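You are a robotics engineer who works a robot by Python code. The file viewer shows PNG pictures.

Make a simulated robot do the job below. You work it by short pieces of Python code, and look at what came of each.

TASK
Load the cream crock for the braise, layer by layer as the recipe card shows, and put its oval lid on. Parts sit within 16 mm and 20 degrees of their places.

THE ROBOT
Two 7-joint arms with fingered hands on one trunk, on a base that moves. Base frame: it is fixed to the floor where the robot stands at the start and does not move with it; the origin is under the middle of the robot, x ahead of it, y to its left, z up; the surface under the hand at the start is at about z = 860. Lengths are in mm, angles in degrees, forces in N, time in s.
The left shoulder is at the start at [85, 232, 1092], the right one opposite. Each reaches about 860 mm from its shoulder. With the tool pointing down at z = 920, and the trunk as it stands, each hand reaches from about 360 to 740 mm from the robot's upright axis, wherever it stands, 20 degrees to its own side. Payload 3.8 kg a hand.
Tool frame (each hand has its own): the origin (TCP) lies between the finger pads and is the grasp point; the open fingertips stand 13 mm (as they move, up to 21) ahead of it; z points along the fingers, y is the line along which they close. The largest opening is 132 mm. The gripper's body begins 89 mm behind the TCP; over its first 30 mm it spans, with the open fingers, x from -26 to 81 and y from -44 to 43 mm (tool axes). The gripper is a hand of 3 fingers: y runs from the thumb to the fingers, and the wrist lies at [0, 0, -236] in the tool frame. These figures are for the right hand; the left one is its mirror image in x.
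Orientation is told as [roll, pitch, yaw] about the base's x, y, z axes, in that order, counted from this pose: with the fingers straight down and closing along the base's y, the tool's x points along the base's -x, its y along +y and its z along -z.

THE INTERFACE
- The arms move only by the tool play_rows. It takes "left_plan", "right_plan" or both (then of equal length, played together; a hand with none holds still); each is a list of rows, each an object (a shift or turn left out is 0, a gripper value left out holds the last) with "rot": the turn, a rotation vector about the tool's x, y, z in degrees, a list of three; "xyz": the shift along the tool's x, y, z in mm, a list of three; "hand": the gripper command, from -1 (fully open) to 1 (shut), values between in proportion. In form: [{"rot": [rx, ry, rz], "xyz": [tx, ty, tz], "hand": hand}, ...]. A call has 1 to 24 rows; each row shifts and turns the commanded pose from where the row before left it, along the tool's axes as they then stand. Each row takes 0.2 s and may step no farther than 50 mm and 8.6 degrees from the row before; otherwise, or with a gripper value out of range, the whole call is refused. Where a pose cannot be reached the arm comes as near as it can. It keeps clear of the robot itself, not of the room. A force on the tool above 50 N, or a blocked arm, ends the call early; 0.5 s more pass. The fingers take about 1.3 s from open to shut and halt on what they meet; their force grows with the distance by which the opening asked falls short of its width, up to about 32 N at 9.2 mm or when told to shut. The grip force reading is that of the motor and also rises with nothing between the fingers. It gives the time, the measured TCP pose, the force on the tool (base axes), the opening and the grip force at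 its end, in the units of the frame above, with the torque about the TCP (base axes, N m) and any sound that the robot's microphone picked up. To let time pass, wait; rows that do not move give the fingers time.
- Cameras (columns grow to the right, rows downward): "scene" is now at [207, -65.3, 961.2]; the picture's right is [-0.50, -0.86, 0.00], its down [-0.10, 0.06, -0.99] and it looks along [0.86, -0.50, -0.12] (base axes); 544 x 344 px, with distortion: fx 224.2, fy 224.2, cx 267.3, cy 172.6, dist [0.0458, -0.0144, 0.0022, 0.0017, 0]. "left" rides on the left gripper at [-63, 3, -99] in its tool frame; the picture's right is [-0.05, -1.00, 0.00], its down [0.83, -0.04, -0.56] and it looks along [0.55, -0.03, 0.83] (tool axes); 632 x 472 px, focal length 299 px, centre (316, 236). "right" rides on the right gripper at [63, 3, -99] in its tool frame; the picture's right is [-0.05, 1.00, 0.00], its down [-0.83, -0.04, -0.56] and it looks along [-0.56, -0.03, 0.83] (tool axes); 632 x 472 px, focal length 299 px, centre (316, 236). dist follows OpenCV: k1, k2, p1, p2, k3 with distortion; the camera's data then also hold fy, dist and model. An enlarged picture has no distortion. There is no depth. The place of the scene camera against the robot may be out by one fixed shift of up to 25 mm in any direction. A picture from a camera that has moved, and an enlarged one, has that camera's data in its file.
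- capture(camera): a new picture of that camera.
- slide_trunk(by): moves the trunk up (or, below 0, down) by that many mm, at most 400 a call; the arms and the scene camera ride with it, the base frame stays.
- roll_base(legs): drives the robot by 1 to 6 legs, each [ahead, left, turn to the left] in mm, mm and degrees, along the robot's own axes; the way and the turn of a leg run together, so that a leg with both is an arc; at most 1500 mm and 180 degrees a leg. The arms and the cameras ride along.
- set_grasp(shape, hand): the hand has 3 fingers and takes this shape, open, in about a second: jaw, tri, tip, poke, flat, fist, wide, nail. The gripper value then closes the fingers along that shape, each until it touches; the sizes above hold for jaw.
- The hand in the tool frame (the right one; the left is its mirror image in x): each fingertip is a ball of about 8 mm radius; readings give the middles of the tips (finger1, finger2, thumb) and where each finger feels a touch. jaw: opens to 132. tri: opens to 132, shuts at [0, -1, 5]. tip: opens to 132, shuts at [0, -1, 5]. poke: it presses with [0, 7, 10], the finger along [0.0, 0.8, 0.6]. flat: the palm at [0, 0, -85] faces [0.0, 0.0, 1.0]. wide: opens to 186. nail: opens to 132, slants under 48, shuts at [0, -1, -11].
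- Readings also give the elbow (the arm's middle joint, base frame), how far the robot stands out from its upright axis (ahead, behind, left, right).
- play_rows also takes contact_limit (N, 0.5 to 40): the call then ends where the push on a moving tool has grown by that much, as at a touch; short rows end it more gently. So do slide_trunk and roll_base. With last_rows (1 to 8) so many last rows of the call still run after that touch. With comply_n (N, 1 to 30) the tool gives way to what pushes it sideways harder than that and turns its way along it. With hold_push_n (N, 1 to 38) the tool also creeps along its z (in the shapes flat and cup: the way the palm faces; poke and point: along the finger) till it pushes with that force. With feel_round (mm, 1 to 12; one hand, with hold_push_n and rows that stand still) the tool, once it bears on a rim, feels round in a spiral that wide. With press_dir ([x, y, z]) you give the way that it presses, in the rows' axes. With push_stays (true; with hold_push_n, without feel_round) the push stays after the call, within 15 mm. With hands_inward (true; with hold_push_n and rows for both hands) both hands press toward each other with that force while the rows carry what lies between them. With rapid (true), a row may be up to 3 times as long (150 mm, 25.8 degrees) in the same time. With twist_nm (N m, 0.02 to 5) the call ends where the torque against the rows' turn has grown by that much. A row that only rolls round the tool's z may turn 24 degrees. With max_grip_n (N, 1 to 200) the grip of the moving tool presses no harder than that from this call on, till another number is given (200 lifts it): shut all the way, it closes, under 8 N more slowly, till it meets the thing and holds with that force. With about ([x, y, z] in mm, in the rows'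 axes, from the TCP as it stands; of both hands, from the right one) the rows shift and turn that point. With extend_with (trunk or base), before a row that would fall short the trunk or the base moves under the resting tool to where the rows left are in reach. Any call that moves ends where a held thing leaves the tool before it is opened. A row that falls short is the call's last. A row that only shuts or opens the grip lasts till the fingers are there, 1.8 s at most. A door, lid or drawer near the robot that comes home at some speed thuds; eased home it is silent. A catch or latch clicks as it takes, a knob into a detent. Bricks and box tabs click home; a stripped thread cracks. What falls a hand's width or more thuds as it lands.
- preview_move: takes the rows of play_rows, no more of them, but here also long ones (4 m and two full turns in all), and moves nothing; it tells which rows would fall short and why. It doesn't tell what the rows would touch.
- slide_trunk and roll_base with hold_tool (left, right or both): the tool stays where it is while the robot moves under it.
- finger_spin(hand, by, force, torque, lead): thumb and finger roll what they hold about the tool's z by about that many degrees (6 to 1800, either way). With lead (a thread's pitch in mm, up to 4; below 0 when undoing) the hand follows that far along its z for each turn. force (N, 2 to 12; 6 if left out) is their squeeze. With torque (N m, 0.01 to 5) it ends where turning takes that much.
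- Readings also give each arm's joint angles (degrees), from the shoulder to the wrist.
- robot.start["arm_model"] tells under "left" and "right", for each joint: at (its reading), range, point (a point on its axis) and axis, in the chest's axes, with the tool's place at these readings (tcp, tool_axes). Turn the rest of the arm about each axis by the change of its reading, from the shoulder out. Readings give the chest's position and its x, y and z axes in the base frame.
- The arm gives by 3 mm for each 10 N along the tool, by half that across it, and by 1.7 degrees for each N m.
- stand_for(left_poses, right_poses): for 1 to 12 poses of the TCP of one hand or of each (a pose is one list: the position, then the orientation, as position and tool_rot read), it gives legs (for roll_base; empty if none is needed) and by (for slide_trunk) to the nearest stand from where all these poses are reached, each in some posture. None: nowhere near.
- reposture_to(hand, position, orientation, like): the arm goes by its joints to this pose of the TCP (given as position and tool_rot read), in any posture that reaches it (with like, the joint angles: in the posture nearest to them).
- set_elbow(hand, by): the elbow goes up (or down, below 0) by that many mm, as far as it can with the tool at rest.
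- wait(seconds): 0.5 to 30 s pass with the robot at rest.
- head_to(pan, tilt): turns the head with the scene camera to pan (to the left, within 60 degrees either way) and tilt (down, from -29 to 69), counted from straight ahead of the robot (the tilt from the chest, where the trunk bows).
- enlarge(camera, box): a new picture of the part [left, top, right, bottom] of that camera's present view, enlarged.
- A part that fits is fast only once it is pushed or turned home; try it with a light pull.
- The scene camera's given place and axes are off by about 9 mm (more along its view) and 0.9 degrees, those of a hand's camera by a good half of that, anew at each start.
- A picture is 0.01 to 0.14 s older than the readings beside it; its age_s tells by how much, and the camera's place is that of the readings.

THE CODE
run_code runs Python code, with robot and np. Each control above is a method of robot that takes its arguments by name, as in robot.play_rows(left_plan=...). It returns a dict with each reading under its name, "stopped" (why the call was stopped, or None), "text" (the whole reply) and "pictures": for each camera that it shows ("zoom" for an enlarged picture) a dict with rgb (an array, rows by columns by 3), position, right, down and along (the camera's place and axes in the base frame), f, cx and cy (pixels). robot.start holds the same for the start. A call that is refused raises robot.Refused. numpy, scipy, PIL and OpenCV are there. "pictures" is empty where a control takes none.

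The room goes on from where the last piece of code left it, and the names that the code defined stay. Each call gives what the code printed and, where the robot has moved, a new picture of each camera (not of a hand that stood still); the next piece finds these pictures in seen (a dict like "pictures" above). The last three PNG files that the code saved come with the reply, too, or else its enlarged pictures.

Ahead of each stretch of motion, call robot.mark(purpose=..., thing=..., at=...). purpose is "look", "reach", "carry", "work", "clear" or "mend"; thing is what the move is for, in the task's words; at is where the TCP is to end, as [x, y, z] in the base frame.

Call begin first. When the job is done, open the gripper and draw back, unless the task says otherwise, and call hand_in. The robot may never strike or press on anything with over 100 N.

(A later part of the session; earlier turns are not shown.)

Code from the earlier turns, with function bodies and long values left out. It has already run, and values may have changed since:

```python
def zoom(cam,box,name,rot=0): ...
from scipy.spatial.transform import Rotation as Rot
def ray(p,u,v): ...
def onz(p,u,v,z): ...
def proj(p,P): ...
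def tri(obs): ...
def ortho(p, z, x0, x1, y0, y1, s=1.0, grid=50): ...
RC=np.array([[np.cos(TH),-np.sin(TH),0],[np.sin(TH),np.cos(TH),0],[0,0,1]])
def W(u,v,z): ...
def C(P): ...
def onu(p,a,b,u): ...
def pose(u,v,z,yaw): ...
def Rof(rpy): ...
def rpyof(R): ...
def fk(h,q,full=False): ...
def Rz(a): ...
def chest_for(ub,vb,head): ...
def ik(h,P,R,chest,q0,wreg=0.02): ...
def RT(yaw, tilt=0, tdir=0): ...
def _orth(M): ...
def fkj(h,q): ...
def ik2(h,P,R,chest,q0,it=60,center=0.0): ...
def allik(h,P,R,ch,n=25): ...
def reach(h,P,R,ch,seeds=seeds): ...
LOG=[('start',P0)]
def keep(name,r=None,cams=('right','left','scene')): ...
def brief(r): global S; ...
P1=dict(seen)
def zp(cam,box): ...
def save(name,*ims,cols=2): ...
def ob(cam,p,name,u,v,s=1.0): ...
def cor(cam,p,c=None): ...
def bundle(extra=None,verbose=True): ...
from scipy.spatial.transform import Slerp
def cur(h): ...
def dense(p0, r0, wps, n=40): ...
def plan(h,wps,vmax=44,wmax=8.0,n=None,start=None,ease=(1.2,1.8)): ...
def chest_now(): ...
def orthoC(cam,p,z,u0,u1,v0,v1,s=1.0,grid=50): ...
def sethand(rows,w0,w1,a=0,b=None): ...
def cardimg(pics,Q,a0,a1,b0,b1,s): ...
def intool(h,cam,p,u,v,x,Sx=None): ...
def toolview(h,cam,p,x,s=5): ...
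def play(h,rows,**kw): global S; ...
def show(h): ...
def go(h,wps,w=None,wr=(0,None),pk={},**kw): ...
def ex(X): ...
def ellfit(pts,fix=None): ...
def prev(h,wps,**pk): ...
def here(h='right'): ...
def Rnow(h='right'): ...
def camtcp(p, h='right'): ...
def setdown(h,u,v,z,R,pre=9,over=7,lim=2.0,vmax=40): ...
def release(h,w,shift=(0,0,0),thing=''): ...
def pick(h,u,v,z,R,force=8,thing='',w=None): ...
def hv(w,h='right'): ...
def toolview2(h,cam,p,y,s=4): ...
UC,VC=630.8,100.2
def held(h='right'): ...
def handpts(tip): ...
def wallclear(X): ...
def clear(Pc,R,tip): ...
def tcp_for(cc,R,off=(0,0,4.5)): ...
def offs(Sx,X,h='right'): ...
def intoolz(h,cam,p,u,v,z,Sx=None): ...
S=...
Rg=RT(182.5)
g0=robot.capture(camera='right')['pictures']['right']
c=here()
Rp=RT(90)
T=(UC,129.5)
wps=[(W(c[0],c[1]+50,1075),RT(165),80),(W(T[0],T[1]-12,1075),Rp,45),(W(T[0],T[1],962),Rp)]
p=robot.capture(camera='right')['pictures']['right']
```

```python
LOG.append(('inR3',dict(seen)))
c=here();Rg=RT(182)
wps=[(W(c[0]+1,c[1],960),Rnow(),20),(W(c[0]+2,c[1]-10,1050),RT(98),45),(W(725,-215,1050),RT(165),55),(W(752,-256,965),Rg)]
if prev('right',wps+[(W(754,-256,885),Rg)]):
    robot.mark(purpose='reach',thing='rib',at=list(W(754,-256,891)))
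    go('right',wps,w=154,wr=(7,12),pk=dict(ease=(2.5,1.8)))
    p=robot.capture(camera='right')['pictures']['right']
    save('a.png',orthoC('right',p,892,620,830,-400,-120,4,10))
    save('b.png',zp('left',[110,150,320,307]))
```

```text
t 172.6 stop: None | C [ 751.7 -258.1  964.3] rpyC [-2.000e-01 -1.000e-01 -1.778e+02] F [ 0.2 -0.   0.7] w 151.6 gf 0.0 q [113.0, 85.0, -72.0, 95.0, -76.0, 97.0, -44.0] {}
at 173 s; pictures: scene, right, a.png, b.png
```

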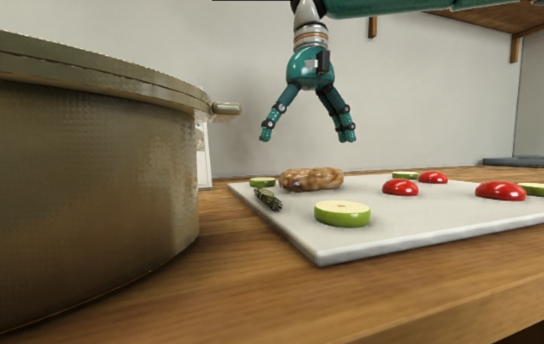

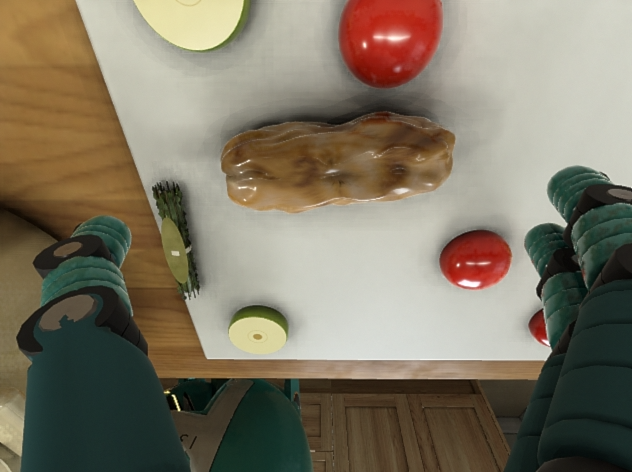

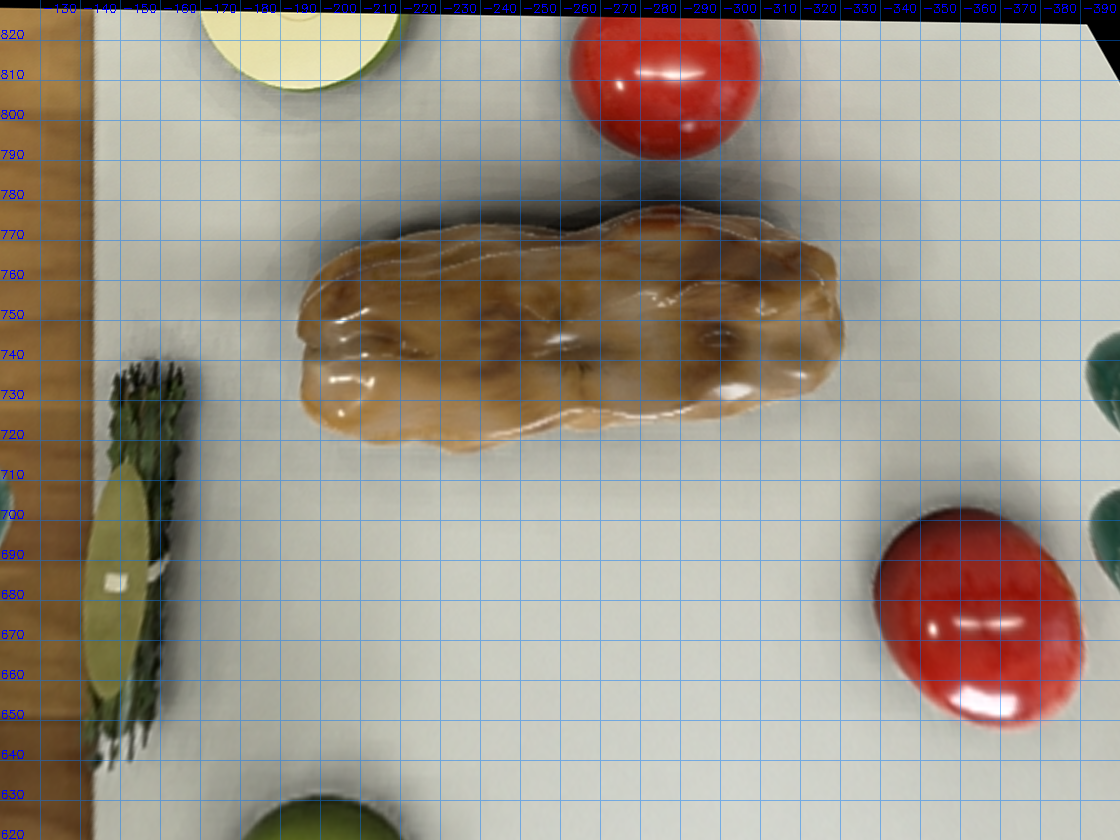

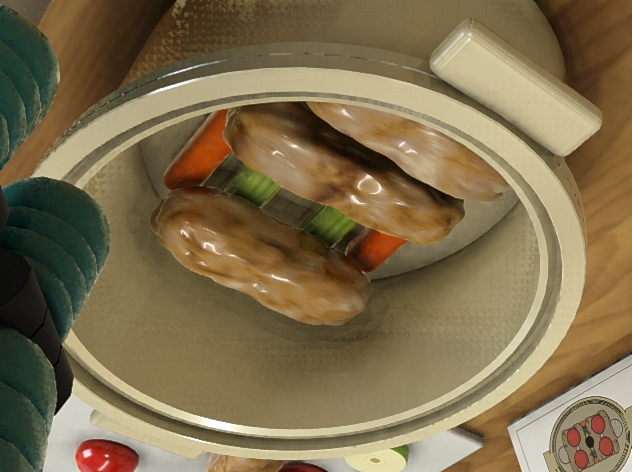

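```python
LOG.append(('hoverR4',dict(seen)))
Rg=RT(183.5)
ok=pick('right',748.7,-262.5,891.5,Rg,12,'rib');print(S.get('right_mean force'))
g0=robot.capture(camera='right')['pictures']['right'];SG=dict(S)
c=here();Rp=RT(90);T=(UC,75.5)
wps=[(W(c[0]-5,c[1]+5,1080),RT(160),60),(W(T[0],T[1]-5,1078),Rp,45),(W(T[0],T[1],958),Rp)]
if ok and prev('right',[(W(c[0],c[1],c[2]+25),Rnow())]+wps+[(W(T[0],T[1],905),Rp)]):
    robot.mark(purpose='carry',thing='rib',at=list(W(T[0],T[1],909)))
    go('right',[(W(c[0],c[1],c[2]+25),Rnow())],pk=dict(vmax=12))
    if held(): go('right',wps,pk=dict(vmax=40,ease=(2,2)))
    p=robot.capture(camera='right')['pictures']['right']
    save('a.png',orthoC('right',p,908,500,760,-30,220,3,20))
save('b.png',g0,zp('left',[100,140,340,320]))
```

```text
t 174.0 stop: None | C [ 751.  -260.7  892.2] rpyC [   0.     0.3 -176.8] F [-0.9 -0.3  0.1] w 151.6 gf 0.1 q [105.0, 85.0, -73.0, 100.0, -81.0, 88.0, -44.0] {}
t 175.7 stop: None | C [ 750.9 -261.8  892.8] rpyC [-1.000e-01  3.000e-01 -1.768e+02] F [-0.8 -0.3  0. ] w 129.5 gf 12.2 q [105.0, 85.0, -73.0, 100.0, -81.0, 88.0, -44.0] {'right_touch': [[10.8, 65.0, -6.4], [-7.2, 64.7, -5.8], [0.5, -64.2, -8.7]]}
  tips [[12.2, 72.3, 6.6], [-12.0, 70.5, 5.4], [0.0, -73.2, 5.2]]
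[-0.01, -0.25, 0.22]
t 177.0 stop: None | C [ 751.2 -259.2  917.4] rpyC [-1.000e-01  3.000e-01 -1.768e+02] F [ 0.3 -0.5 -1.4] w 129.1 gf 11.5 q [107.0, 85.0, -72.0, 99.0, -80.0, 91.0, -44.0] {'right_touch': [[10.5, 65.4, -5.5], [-8.1, 65.5, -5.4], [-0.3, -64.0, -7.8]]}
t 181.0 stop: None | C [627.2  73.8 957.4] rpyC [-0.1  0.3 90.1] F [ 1.3  0.5 -2.5] w 128.6 gf 12.1 q [135.0, 41.0, -85.0, 95.0, -69.0, 86.0, 91.0] {'right_touch': [[10.7, 65.1, -0.8], [-6.5, 62.6, 0.7], [0.2, -64.7, 1.7]]}
at 181 s; pictures: scene, right, a.png, b.png
```

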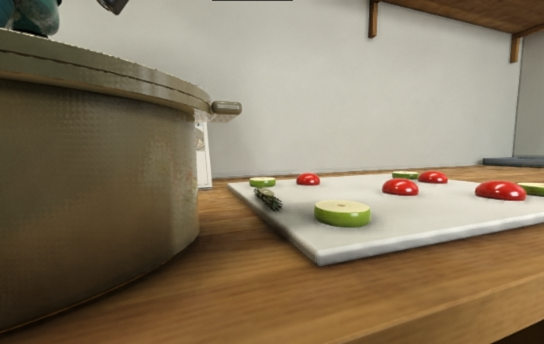

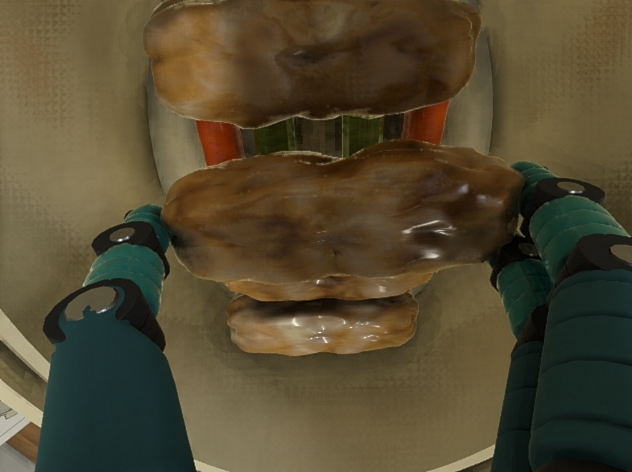

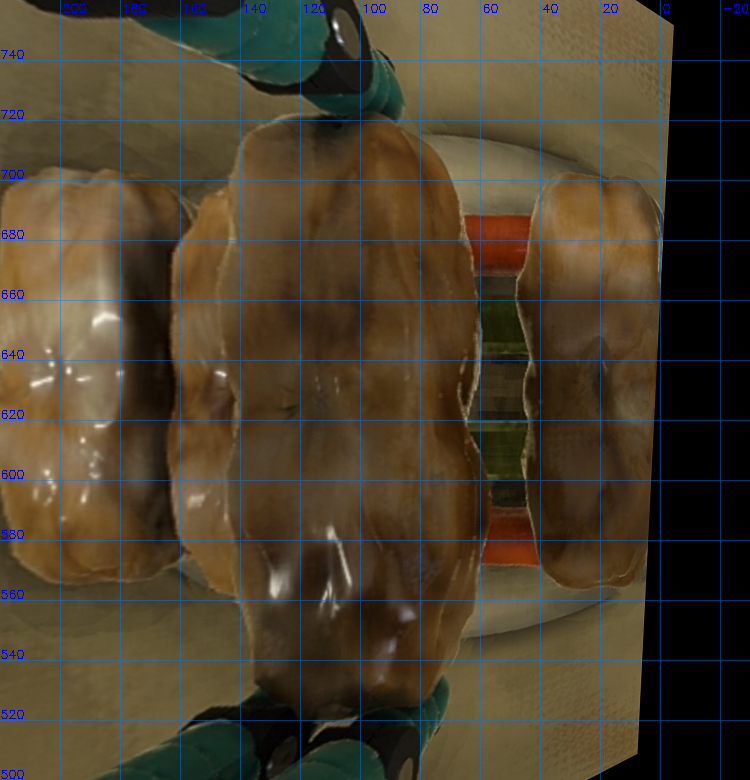

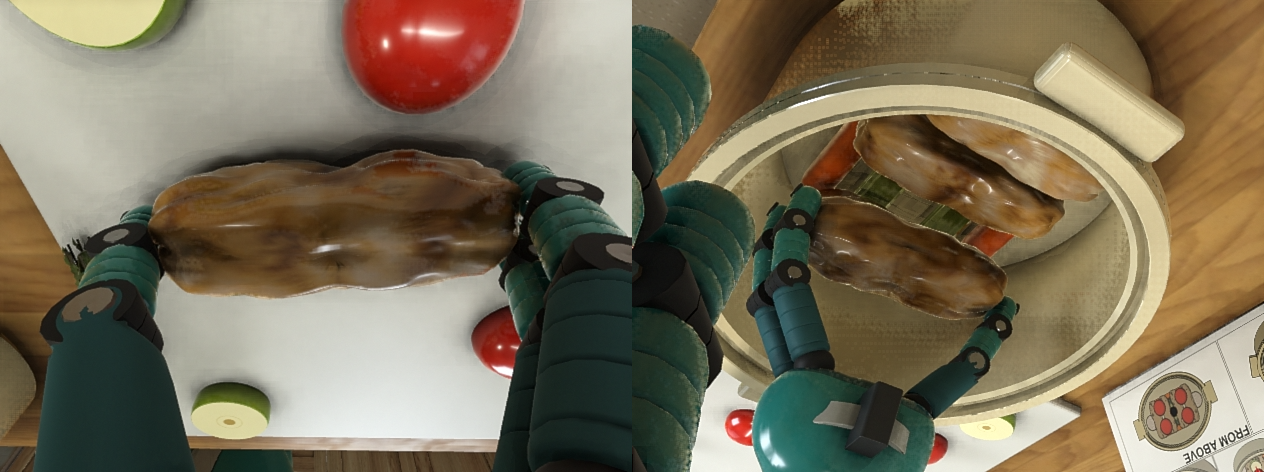

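```python
r=go('right',[(W(631,75,935),Rp)],pk=dict(vmax=15))
if not r['stopped']: r=go('right',[(W(631,75,903),Rp)],pk=dict(vmax=5,ease=(0,0)),contact_limit=4)
LOG.append(('overR4',dict(seen)))
if here()[2]<920:
    release('right',146,(0,0,0),'rib');print(S['right_fingertips'])
p=robot.capture(camera='right')['pictures']['right'];save('a.png',orthoC('right',p,908,530,730,0,240,4,10))
save('b.png',zp('left',[100,140,340,320]))
```

```text
t 181.9 stop: None | C [633.3  75.3 934.7] rpyC [ 0.1  0.2 90.4] F [-1.3 -0.8 -0.8] w 127.2 gf 12.0 q [133.0, 41.0, -86.0, 95.0, -71.0, 84.0, 91.0] {'right_touch': [[11.1, 63.8, 0.3], [-6.7, 62.8, -0.4], [-0.3, -64.8, 0.8]]}
t 183.7 stop: stopped in row 6 (right hand): the force on the tool changed by as much as was asked; the commanded pose now lies on the row's line, as far along as the tool got | C [630.6  75.5 916.5] rpyC [ 0.3  0.1 89.7] F [ 0.2  0.3 -0.9] w 127.0 gf 12.1 q [131.0, 40.0, -87.0, 96.0, -72.0, 82.0, 92.0] {'right_touch': [[10.9, 64.1, -0.3], [-6.3, 62.6, 1.6], [0.1, -65.2, 0.4]]}
t 185.2 stop: None | C [630.5  76.9 915.2] rpyC [ 0.4  0.1 89.7] F [0.9 0.3 0.1] w 145.7 gf 0.1 q [131.0, 40.0, -87.0, 96.0, -72.0, 82.0, 92.0] {}
[[12.5, 80.4, 2.8], [-12.3, 81.1, 0.8], [-0.6, -82.0, 0.5]]
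at 185 s; pictures: scene, right, a.png, b.png
```

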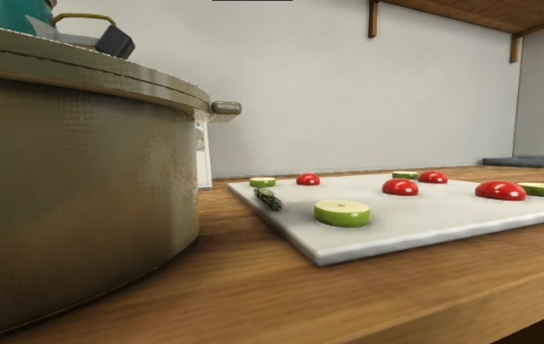

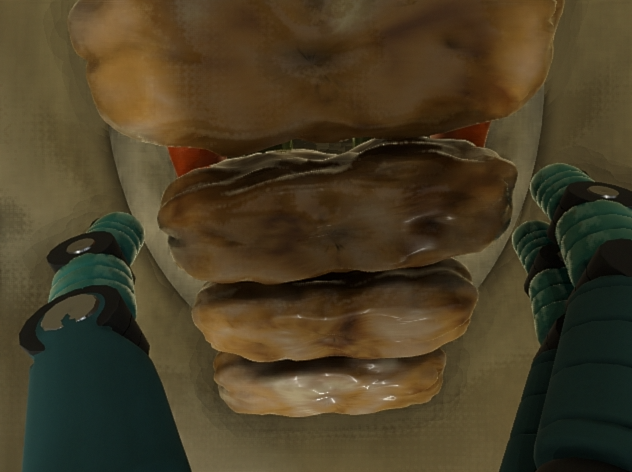

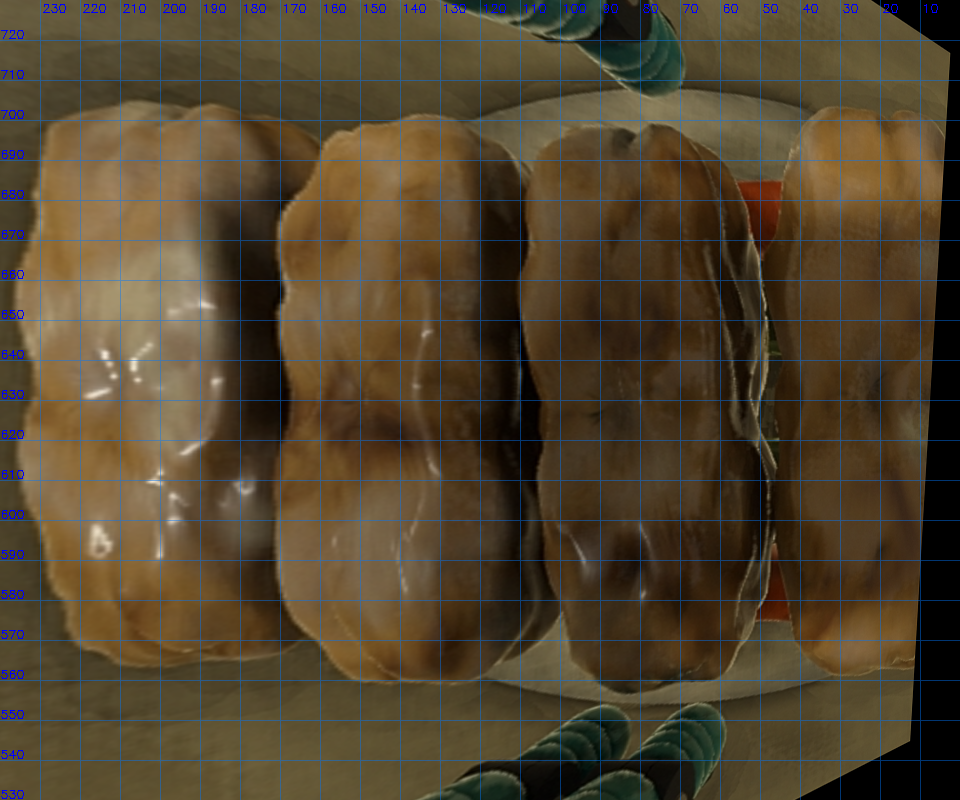

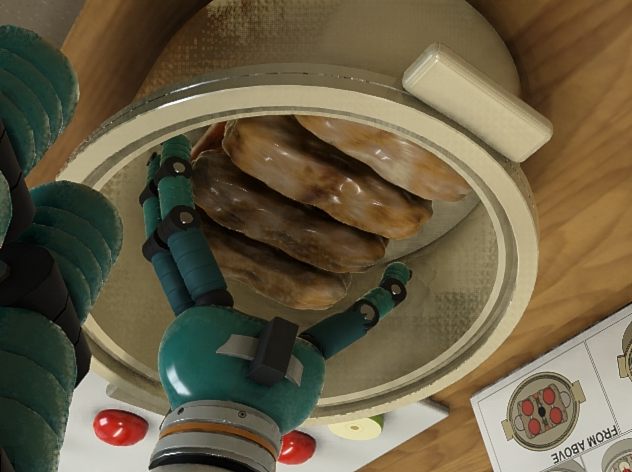

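```python
LOG.append(('inR4',dict(seen)))
SL={'FL':(UC+34.6,155.3),'NL':(UC-34.6,155.3),'FR':(UC+34.6,47.3),'NR':(UC-34.6,47.3)}
for k,(u,v) in SL.items():
    out=[]
    for yaw in range(15,300,15):
        R=RT(yaw);t=np.array([u,v,942.]);cl=min(clear(t,R,39).values())
        hp=np.concatenate(list(handpts(39).values()))@(RC.T@R).T+t;hp=hp[hp[:,2]<948]
        nb=min(np.hypot(hp[:,0]-a,hp[:,1]-b).min()-27.5 for kk,(a,b) in SL.items() if kk!=k)
        if cl>3 and nb>3: out.append((yaw,round(cl),round(nb)))
    print(k,out)
save('a.png',orthoC('right',P1['right'],885,500,940,-650,-100,2))
```

```text
FL [(15, 10, 23), (30, 19, 12), (180, 7, 31), (195, 16, 29), (210, 21, 24), (225, 10, 14)]
NL [(135, 10, 14), (150, 21, 24), (165, 16, 29), (180, 7, 31)]
FR [(150, 21, 12), (165, 12, 23), (180, 5, 32)]
NR [(15, 18, 29), (30, 21, 24), (45, 11, 14), (180, 5, 32), (195, 12, 23), (210, 21, 12)]
at 185 s; pictures: a.png
```

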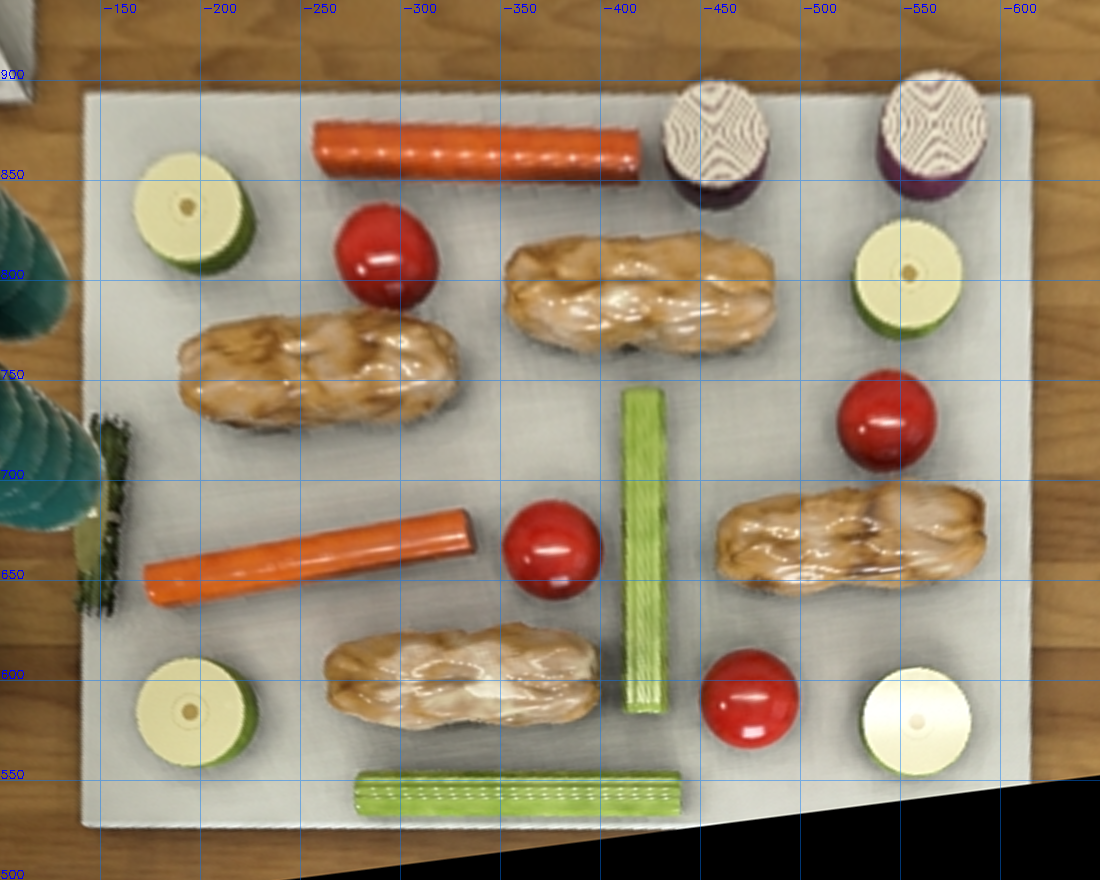

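```python
c=here();Rg=RT(160)
wps=[(W(c[0],c[1],965),Rnow(),20),(W(c[0]-2,c[1]-5,1050),RT(98),45),(W(590,-190,1050),RT(150),50),(W(585,-197,930),Rg)]
if prev('right',wps+[(W(584,-197,885),Rg)]):
    robot.mark(purpose='reach',thing='apple slice',at=list(W(584,-197,886)))
    go('right',wps,w=70,wr=(4,11),pk=dict(ease=(2.5,1.8)));print(S['right_fingertips'])
    p=robot.capture(camera='right')['pictures']['right']
    save('a.png',orthoC('right',p,887,520,650,-270,-120,5,10))
    save('b.png',zp('left',[110,150,320,307]))
```

```text
t 188.7 stop: None | C [ 585.7 -199.3  926.2] rpyC [ -0.3   0.  160.1] F [-0.6  0.3  0.4] w 68.3 gf 0.0 q [117.0, 93.0, -74.0, 135.0, -72.0, 87.0, 9.0] {}
[[11.6, 41.7, 5.7], [-11.4, 41.8, 4.3], [0.9, -45.0, 3.9]]
at 189 s; pictures: scene, right, a.png, b.png
```

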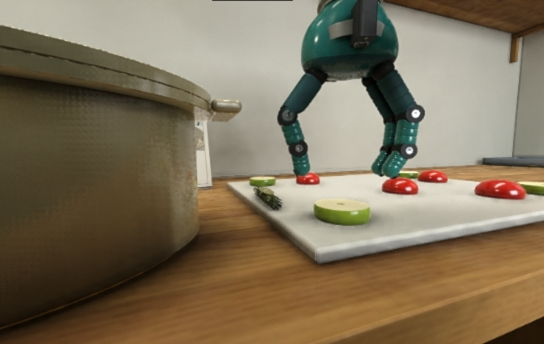

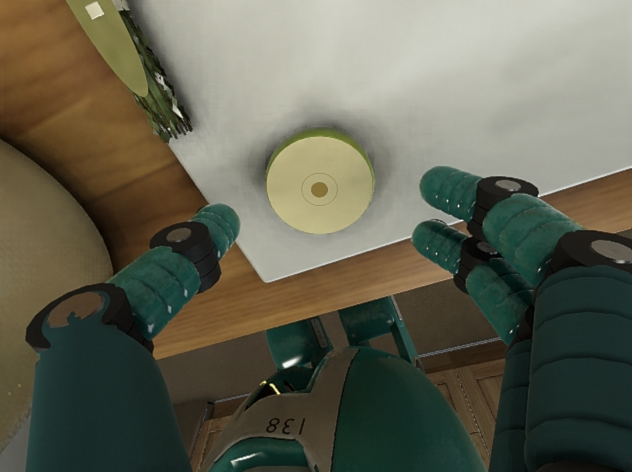

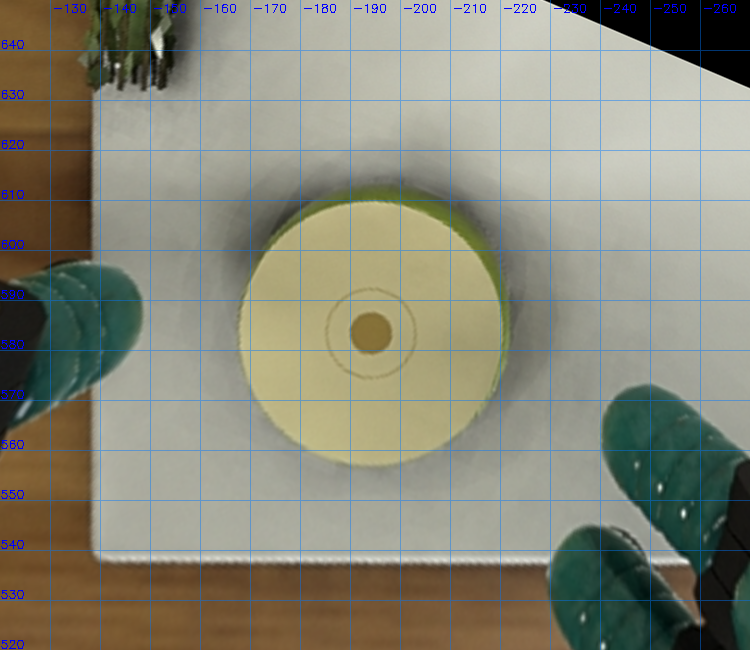

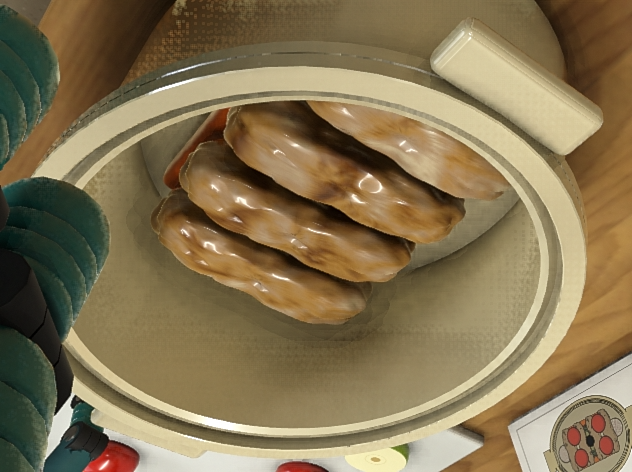

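```python
LOG.append(('hoverA1',dict(seen)))
def lowpick(u,v,R,force,thing,w=None,back=0.8):
    global SG,g0
    robot.mark(purpose='reach',thing=thing,at=list(W(u,v,886)))
    r=go('right',[(W(u,v,893),R)],pk=dict(vmax=16),w=w,wr=(0,2))
    if r['stopped']: return False
    r=go('right',[(W(u,v,883),R)],pk=dict(vmax=3.5,ease=(0,0)),contact_limit=1.5)
    play('right',[{'hand':1.0}],max_grip_n=force);print('  tips',S['right_fingertips'],S.get('right_mean force'))
    SG=dict(S);g0=robot.capture(camera='right')['pictures']['right']
    return held()
ok=lowpick(583.4,-194.2,Rg,7,'apple slice')
if ok:
    robot.mark(purpose='carry',thing='apple slice',at=list(W(*SL['NL'],941)))
    c=here();go('right',[(W(c[0],c[1],c[2]+25),Rnow())],pk=dict(vmax=10));print(S['right_fingertips'])
save('a.png',g0,zp('scene',[280,130,420,236]))
```

```text
t 189.9 stop: None | C [ 581.9 -194.7  894.4] rpyC [ -0.3   0.  160. ] F [ 0.5 -0.8 -0.2] w 70.1 gf 0.1 q [113.0, 91.0, -76.0, 137.0, -77.0, 83.0, 12.0] {}
t 191.4 stop: stopped in row 4 (right hand): the force on the tool changed by as much as was asked; the commanded pose now lies on the row's line, as far along as the tool got | C [ 585.2 -194.6  885.8] rpyC [  0.2   0.  160. ] F [ 0.  -0.1  0.1] w 70.0 gf 0.1 q [112.0, 90.0, -76.0, 137.0, -79.0, 83.0, 12.0] {'right_touch': [[11.0, 43.4, 13.8], None, None]}
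t 192.5 stop: None | C [ 585.1 -194.7  886. ] rpyC [  0.2   0.  160. ] F [0.  0.  1.2] w 49.6 gf 2.7 q [112.0, 90.0, -76.0, 137.0, -79.0, 83.0, 12.0] {'right_touch': [[9.9, 29.4, 10.0], [-9.7, 28.3, 8.6], [-0.4, -27.3, 5.7]]}
  tips [[12.7, 33.4, 5.1], [-12.9, 33.7, 5.3], [-0.6, -33.7, 3.5]] [-0.25, -0.36, 0.98]
t 193.7 stop: None | C [ 584.9 -193.5  909.4] rpyC [1.0e-01 0.0e+00 1.6e+02] F [-0.3  0.6 -0.3] w 49.2 gf 7.6 q [114.0, 91.0, -74.0, 136.0, -75.0, 86.0, 11.0] {'right_touch': [[8.3, 27.4, 5.9], [-9.8, 27.4, 5.8], [0.0, -25.1, 4.9]]}
[[12.7, 33.4, 5.1], [-11.5, 33.5, 5.2], [-0.1, -31.4, 3.1]]
at 194 s; pictures: scene, right, a.png
```

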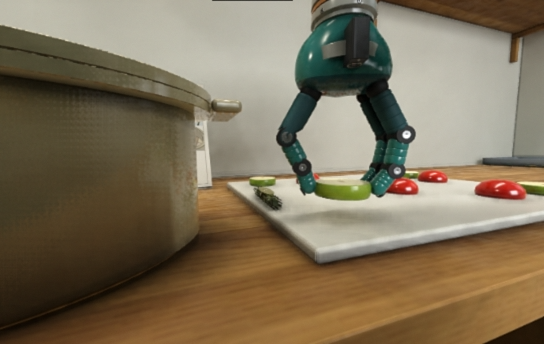

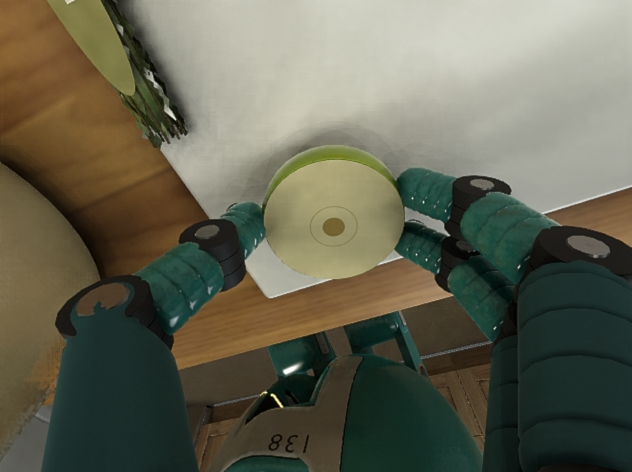

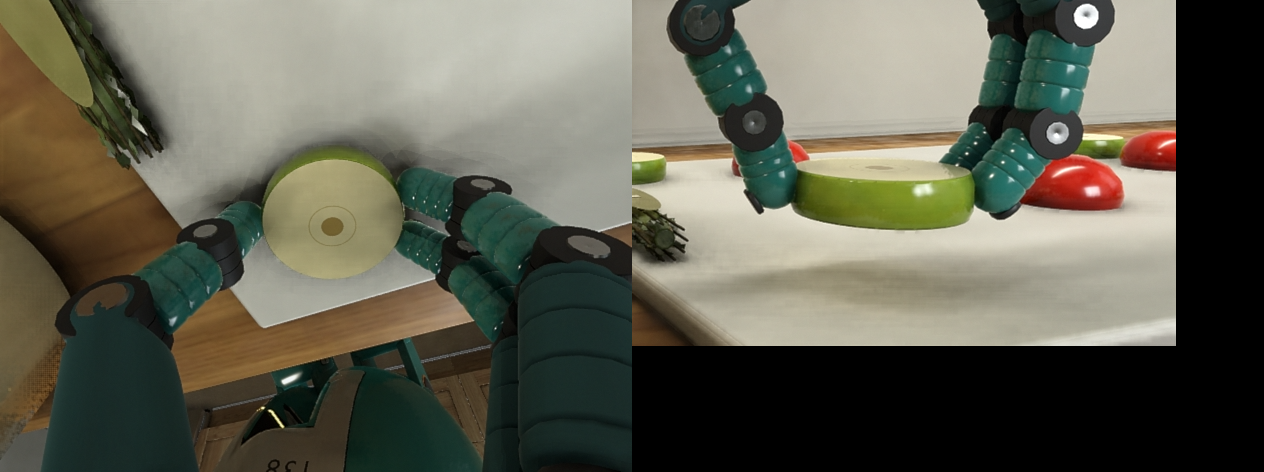

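```python
def center_in_hand(p,u,v,z): return intoolz('right','right',p,u,v,z)
OA=center_in_hand(seen['right'],333.5,227,-1.0);print(OA)
def carry_to(slot,R,off,zc,thing,mid_yaw=None,vmax=40,zh=1050):
    c=here();t=tcp_for((slot[0],slot[1],zc),R,(off[0],off[1],0))
    d=np.array([t[0]-c[0],t[1]-c[1]]);d/=np.linalg.norm(d);lead=float(np.clip((-c[1]-200)*0.4,0,110))
    Rm=Slerp([0,1],Rot.from_matrix([Rnow(),R]))(0.25).as_matrix()
    wps=[(W(c[0]+d[0]*lead,c[1]+d[1]*lead,zh),Rm,60),(W(t[0]+(UC-t[0])*.3,t[1]+(VC-t[1])*.2,zh),R,45),(W(t[0],t[1],zc+22),R)]
    if not prev('right',wps+[(W(t[0],t[1],zc-5),R)]): return None
    robot.mark(purpose='carry',thing=thing,at=list(W(*t)))
    go('right',wps,pk=dict(vmax=vmax,ease=(2,2.2)));return t
Rp=RT(160);t=carry_to(SL['NL'],Rp,OA,941,'apple slice')
p=robot.capture(camera='right')['pictures']['right'];save('a.png',orthoC('right',p,922,530,730,0,240,4,10))
if t is not None and held():
    go('right',[(W(t[0],t[1],930),Rp)],pk=dict(vmax=5,ease=(0,0)),contact_limit=2)
save('b.png',zp('left',[130,160,310,295]))
```

```text
[-0.64926621  1.99616098 -1.        ]
t 197.4 stop: None | C [595.4 158.  961.3] rpyC [1.0e-01 0.0e+00 1.6e+02] F [ 0.7 -0.2 -0.6] w 48.6 gf 7.2 q [133.0, 26.0, -78.0, 82.0, -73.0, 91.0, 26.0] {'right_touch': [[8.7, 27.1, 5.6], [-9.7, 28.3, 6.2], [0.4, -26.4, 4.7]]}
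t 199.1 stop: stopped in row 6 (right hand): the force on the tool changed by as much as was asked; the commanded pose now lies on the row's line, as far along as the tool got | C [597.8 157.7 943.1] rpyC [1.0e-01 0.0e+00 1.6e+02] F [-0.1 -0.6 -0.4] w 48.6 gf 7.2 q [132.0, 26.0, -79.0, 83.0, -74.0, 90.0, 26.0] {'right_touch': [[8.6, 27.5, 5.8], [-10.3, 26.9, 5.7], [0.1, -25.6, 5.4]]}
at 199 s; pictures: scene, right, a.png, b.png
```

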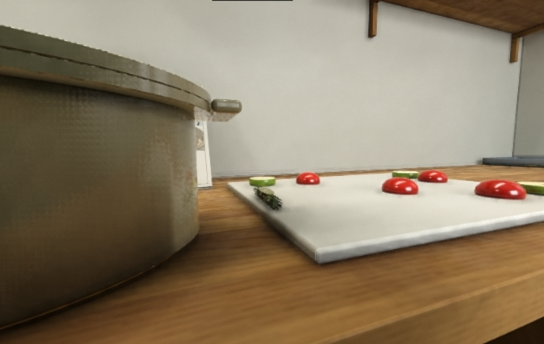

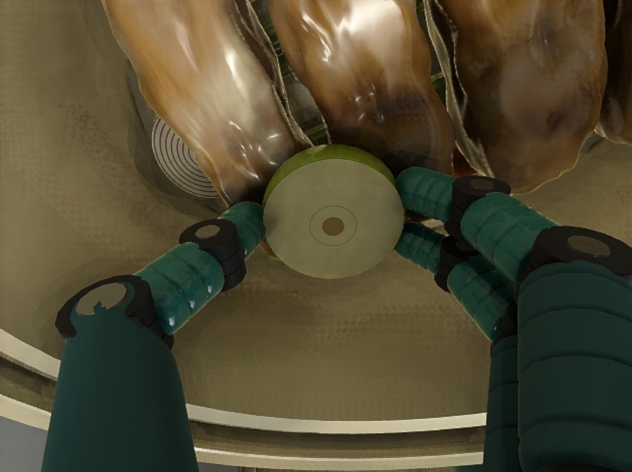

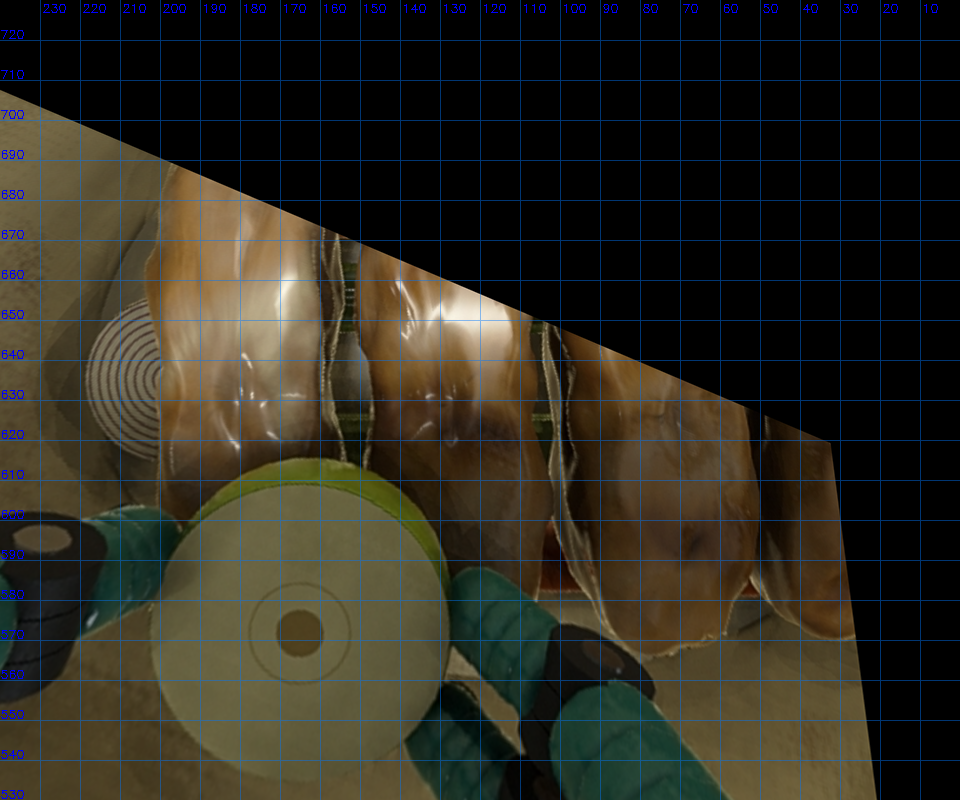

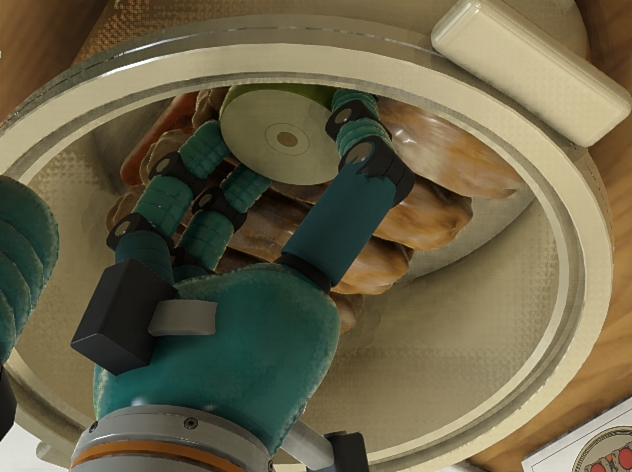

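```python
def leave_to(target,R,w,thing,zh=1050,zhov=930):
    c=here();d=np.array([target[0]-c[0],target[1]-c[1]]);d/=np.linalg.norm(d);lead=float(np.clip((-target[1]-200)*0.4,0,110))
    sl=Slerp([0,1],Rot.from_matrix([Rnow(),R]))
    wps=[(W(c[0],c[1],c[2]+30),Rnow(),15),(W(c[0]+(UC-c[0])*.3,c[1]+(VC-c[1])*.2-8,zh),sl(0.08).as_matrix(),45),(W(target[0]-d[0]*lead,target[1]-d[1]*lead,zh),sl(0.85).as_matrix(),60),(W(target[0],target[1],zhov),R)]
    if not prev('right',wps+[(W(target[0],target[1],884),R)]): return False
    robot.mark(purpose='reach',thing=thing,at=list(W(target[0],target[1],886)))
    go('right',wps,w=w,wr=(5,9),pk=dict(ease=(2.5,1.8)));return not S['stopped']
release('right',64,(0,0,0),'apple slice')
p=robot.capture(camera='right')['pictures']['right'];LOG.append(('relA1',{'right':p}))
Rg=RT(200)
leave_to((834,-195.6),Rg,70,'apple slice')
p2=robot.capture(camera='right')['pictures']['right']
save('a.png',orthoC('right',p,943,540,660,90,220,5,10),orthoC('right',p2,887,770,900,-270,-120,5,10))
save('b.png',zp('left',[130,160,310,295]))
```

```text
t 200.2 stop: None | C [597.9 157.8 943.2] rpyC [1.0e-01 0.0e+00 1.6e+02] F [ 0.8 -0.2 -0.2] w 62.7 gf 0.1 q [132.0, 26.0, -79.0, 83.0, -74.0, 90.0, 26.0] {}
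t 203.8 stop: None | C [ 834.2 -194.7  930. ] rpyC [ 1.000e-01  1.000e-01 -1.599e+02] F [ 0.7  0.1 -0.8] w 69.3 gf 0.1 q [116.0, 66.0, -78.0, 73.0, -80.0, 94.0, -67.0] {}
at 204 s; pictures: scene, right, a.png, b.png
```

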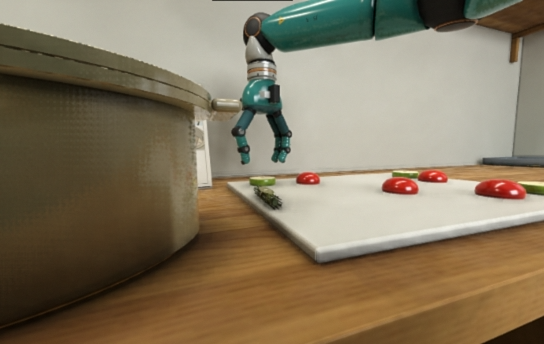

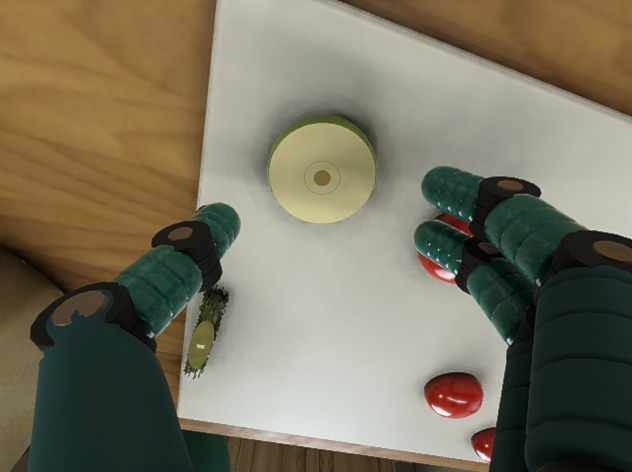

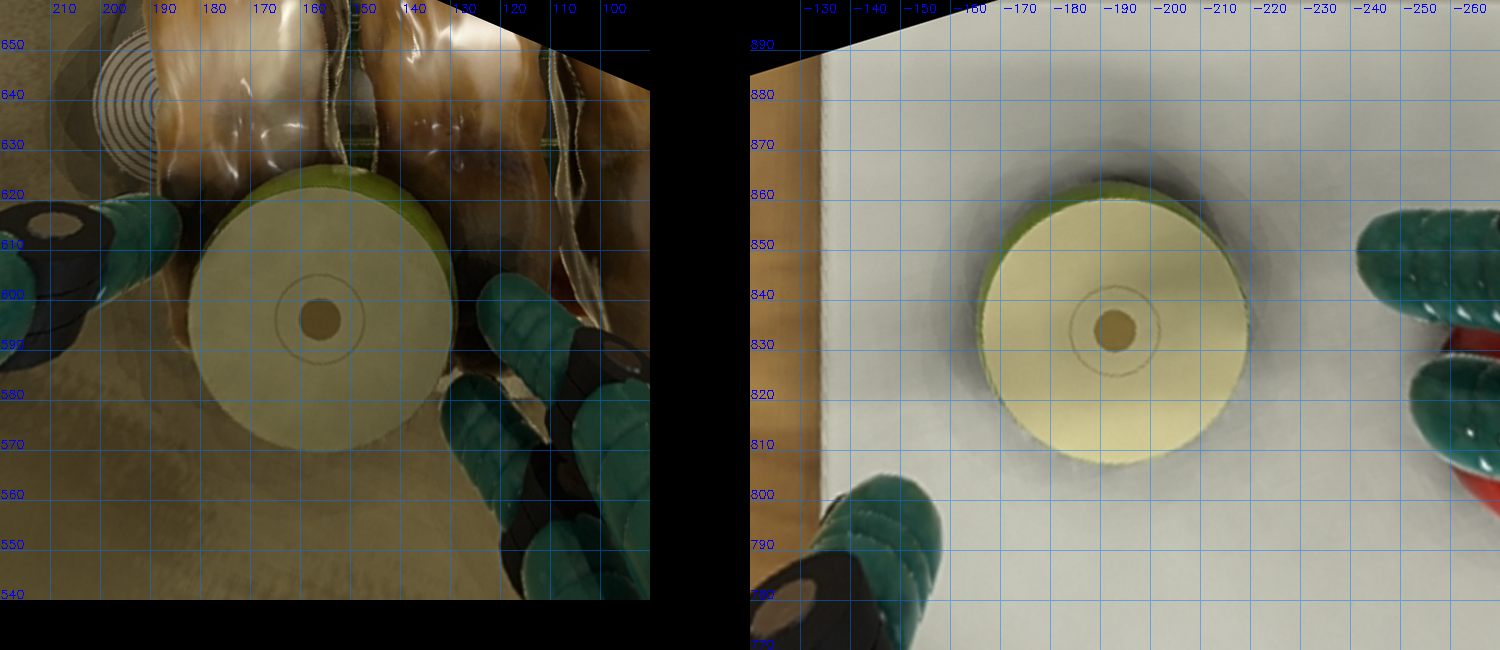

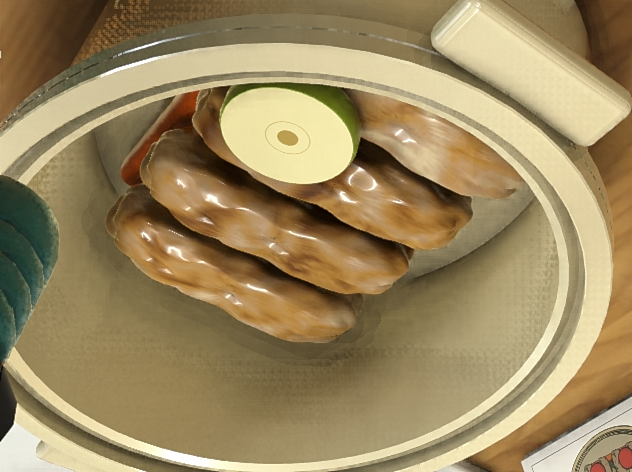

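```python
def lowpick(u,v,R,force,thing,w=None):
    global SG,g0
    robot.mark(purpose='reach',thing=thing,at=list(W(u,v,886)))
    r=go('right',[(W(u,v,893),R)],pk=dict(vmax=16),w=w,wr=(0,2))
    if r['stopped']: return False
    r=go('right',[(W(u,v,882),R)],pk=dict(vmax=3.8,ease=(0,0)),contact_limit=1.5)
    play('right',[{'hand':1.0},{'hand':1.0}],max_grip_n=force);print('  tips',S['right_fingertips'],S.get('right_mean force'))
    SG=dict(S);g0=robot.capture(camera='right')['pictures']['right']
    return held()
def apple(u,v,R,slot,Rp):
    if not lowpick(u,v,R,7,'apple slice'): return
    robot.mark(purpose='carry',thing='apple slice',at=list(W(*SL[slot],943)))
    c=here();go('right',[(W(c[0],c[1],c[2]+20),Rnow())],pk=dict(vmax=12))
    if not held(): return
    t=carry_to(SL[slot],Rp,(-0.6,1.5),941,'apple slice')
    if t is not None and held():
        go('right',[(W(t[0],t[1],932),Rp)],pk=dict(vmax=5,ease=(0,0)),contact_limit=2)
    p=robot.capture(camera='right')['pictures']['right'];save('a.png',orthoC('right',p,943,530,730,0,240,4,10))
    save('b.png',g0,zp('left',[130,160,310,295]))
apple(834,-193,RT(200),'FL',RT(200))
```

```text
t 205.1 stop: None | C [ 832.9 -194.3  893.3] rpyC [   0.     0.2 -160. ] F [-0.6  0.1  0. ] w 69.3 gf 0.0 q [112.0, 66.0, -78.0, 75.0, -82.0, 90.0, -66.0] {}
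t 206.5 stop: stopped in row 4 (right hand): the force on the tool changed by as much as was asked; the commanded pose now lies on the row's line, as far along as the tool got | C [ 834.8 -191.8  886.1] rpyC [  -0.3   -0.2 -160. ] F [ 0.5 -0.6 -0.2] w 69.9 gf 0.0 q [112.0, 66.0, -78.0, 74.0, -82.0, 90.0, -66.0] {}
t 208.3 stop: None | C [ 834.9 -192.   886.3] rpyC [  -0.4   -0.2 -160. ] F [-0.1 -0.3  0.6] w 47.9 gf 6.6 q [112.0, 66.0, -78.0, 74.0, -82.0, 90.0, -66.0] {'right_touch': [[8.9, 27.2, 5.6], [-10.1, 27.7, 6.7], [0.0, -25.1, 5.6]]}
  tips [[12.5, 33.3, 4.2], [-12.3, 33.6, 4.7], [-0.4, -31.8, 4.1]] [-0.21, -0.01, 0.5]
t 209.4 stop: None | C [ 836.1 -193.2  906. ] rpyC [  -0.4   -0.2 -160. ] F [-0.9  0.7 -0.1] w 47.8 gf 7.0 q [113.0, 66.0, -77.0, 73.0, -81.0, 92.0, -67.0] {'right_touch': [[9.3, 27.0, 6.2], [-10.4, 27.7, 5.9], [0.4, -25.5, 4.9]]}
t 213.2 stop: None | C [664.9 157.1 961.6] rpyC [ 0.0e+00 -1.0e-01 -1.6e+02] F [0.1 0.9 0.1] w 47.8 gf 7.5 q [133.0, 25.0, -81.0, 68.0, -73.0, 92.0, -28.0] {'right_touch': [[8.9, 26.5, 6.2], [-10.1, 27.2, 6.6], [-0.3, -25.0, 5.3]]}
t 214.8 stop: stopped in row 6 (right hand): the force on the tool changed by as much as was asked; the commanded pose now lies on the row's line, as far along as the tool got | C [665.8 156.6 941.8] rpyC [   0.3    0.3 -160.1] F [0.8 0.1 0. ] w 48.0 gf 7.2 q [132.0, 25.0, -82.0, 70.0, -74.0, 90.0, -27.0] {'right_touch': [[8.8, 26.9, 6.1], [-10.4, 26.5, 5.9], [-0.2, -24.0, 5.0]]}
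at 215 s; pictures: scene, right, a.png, b.png
```

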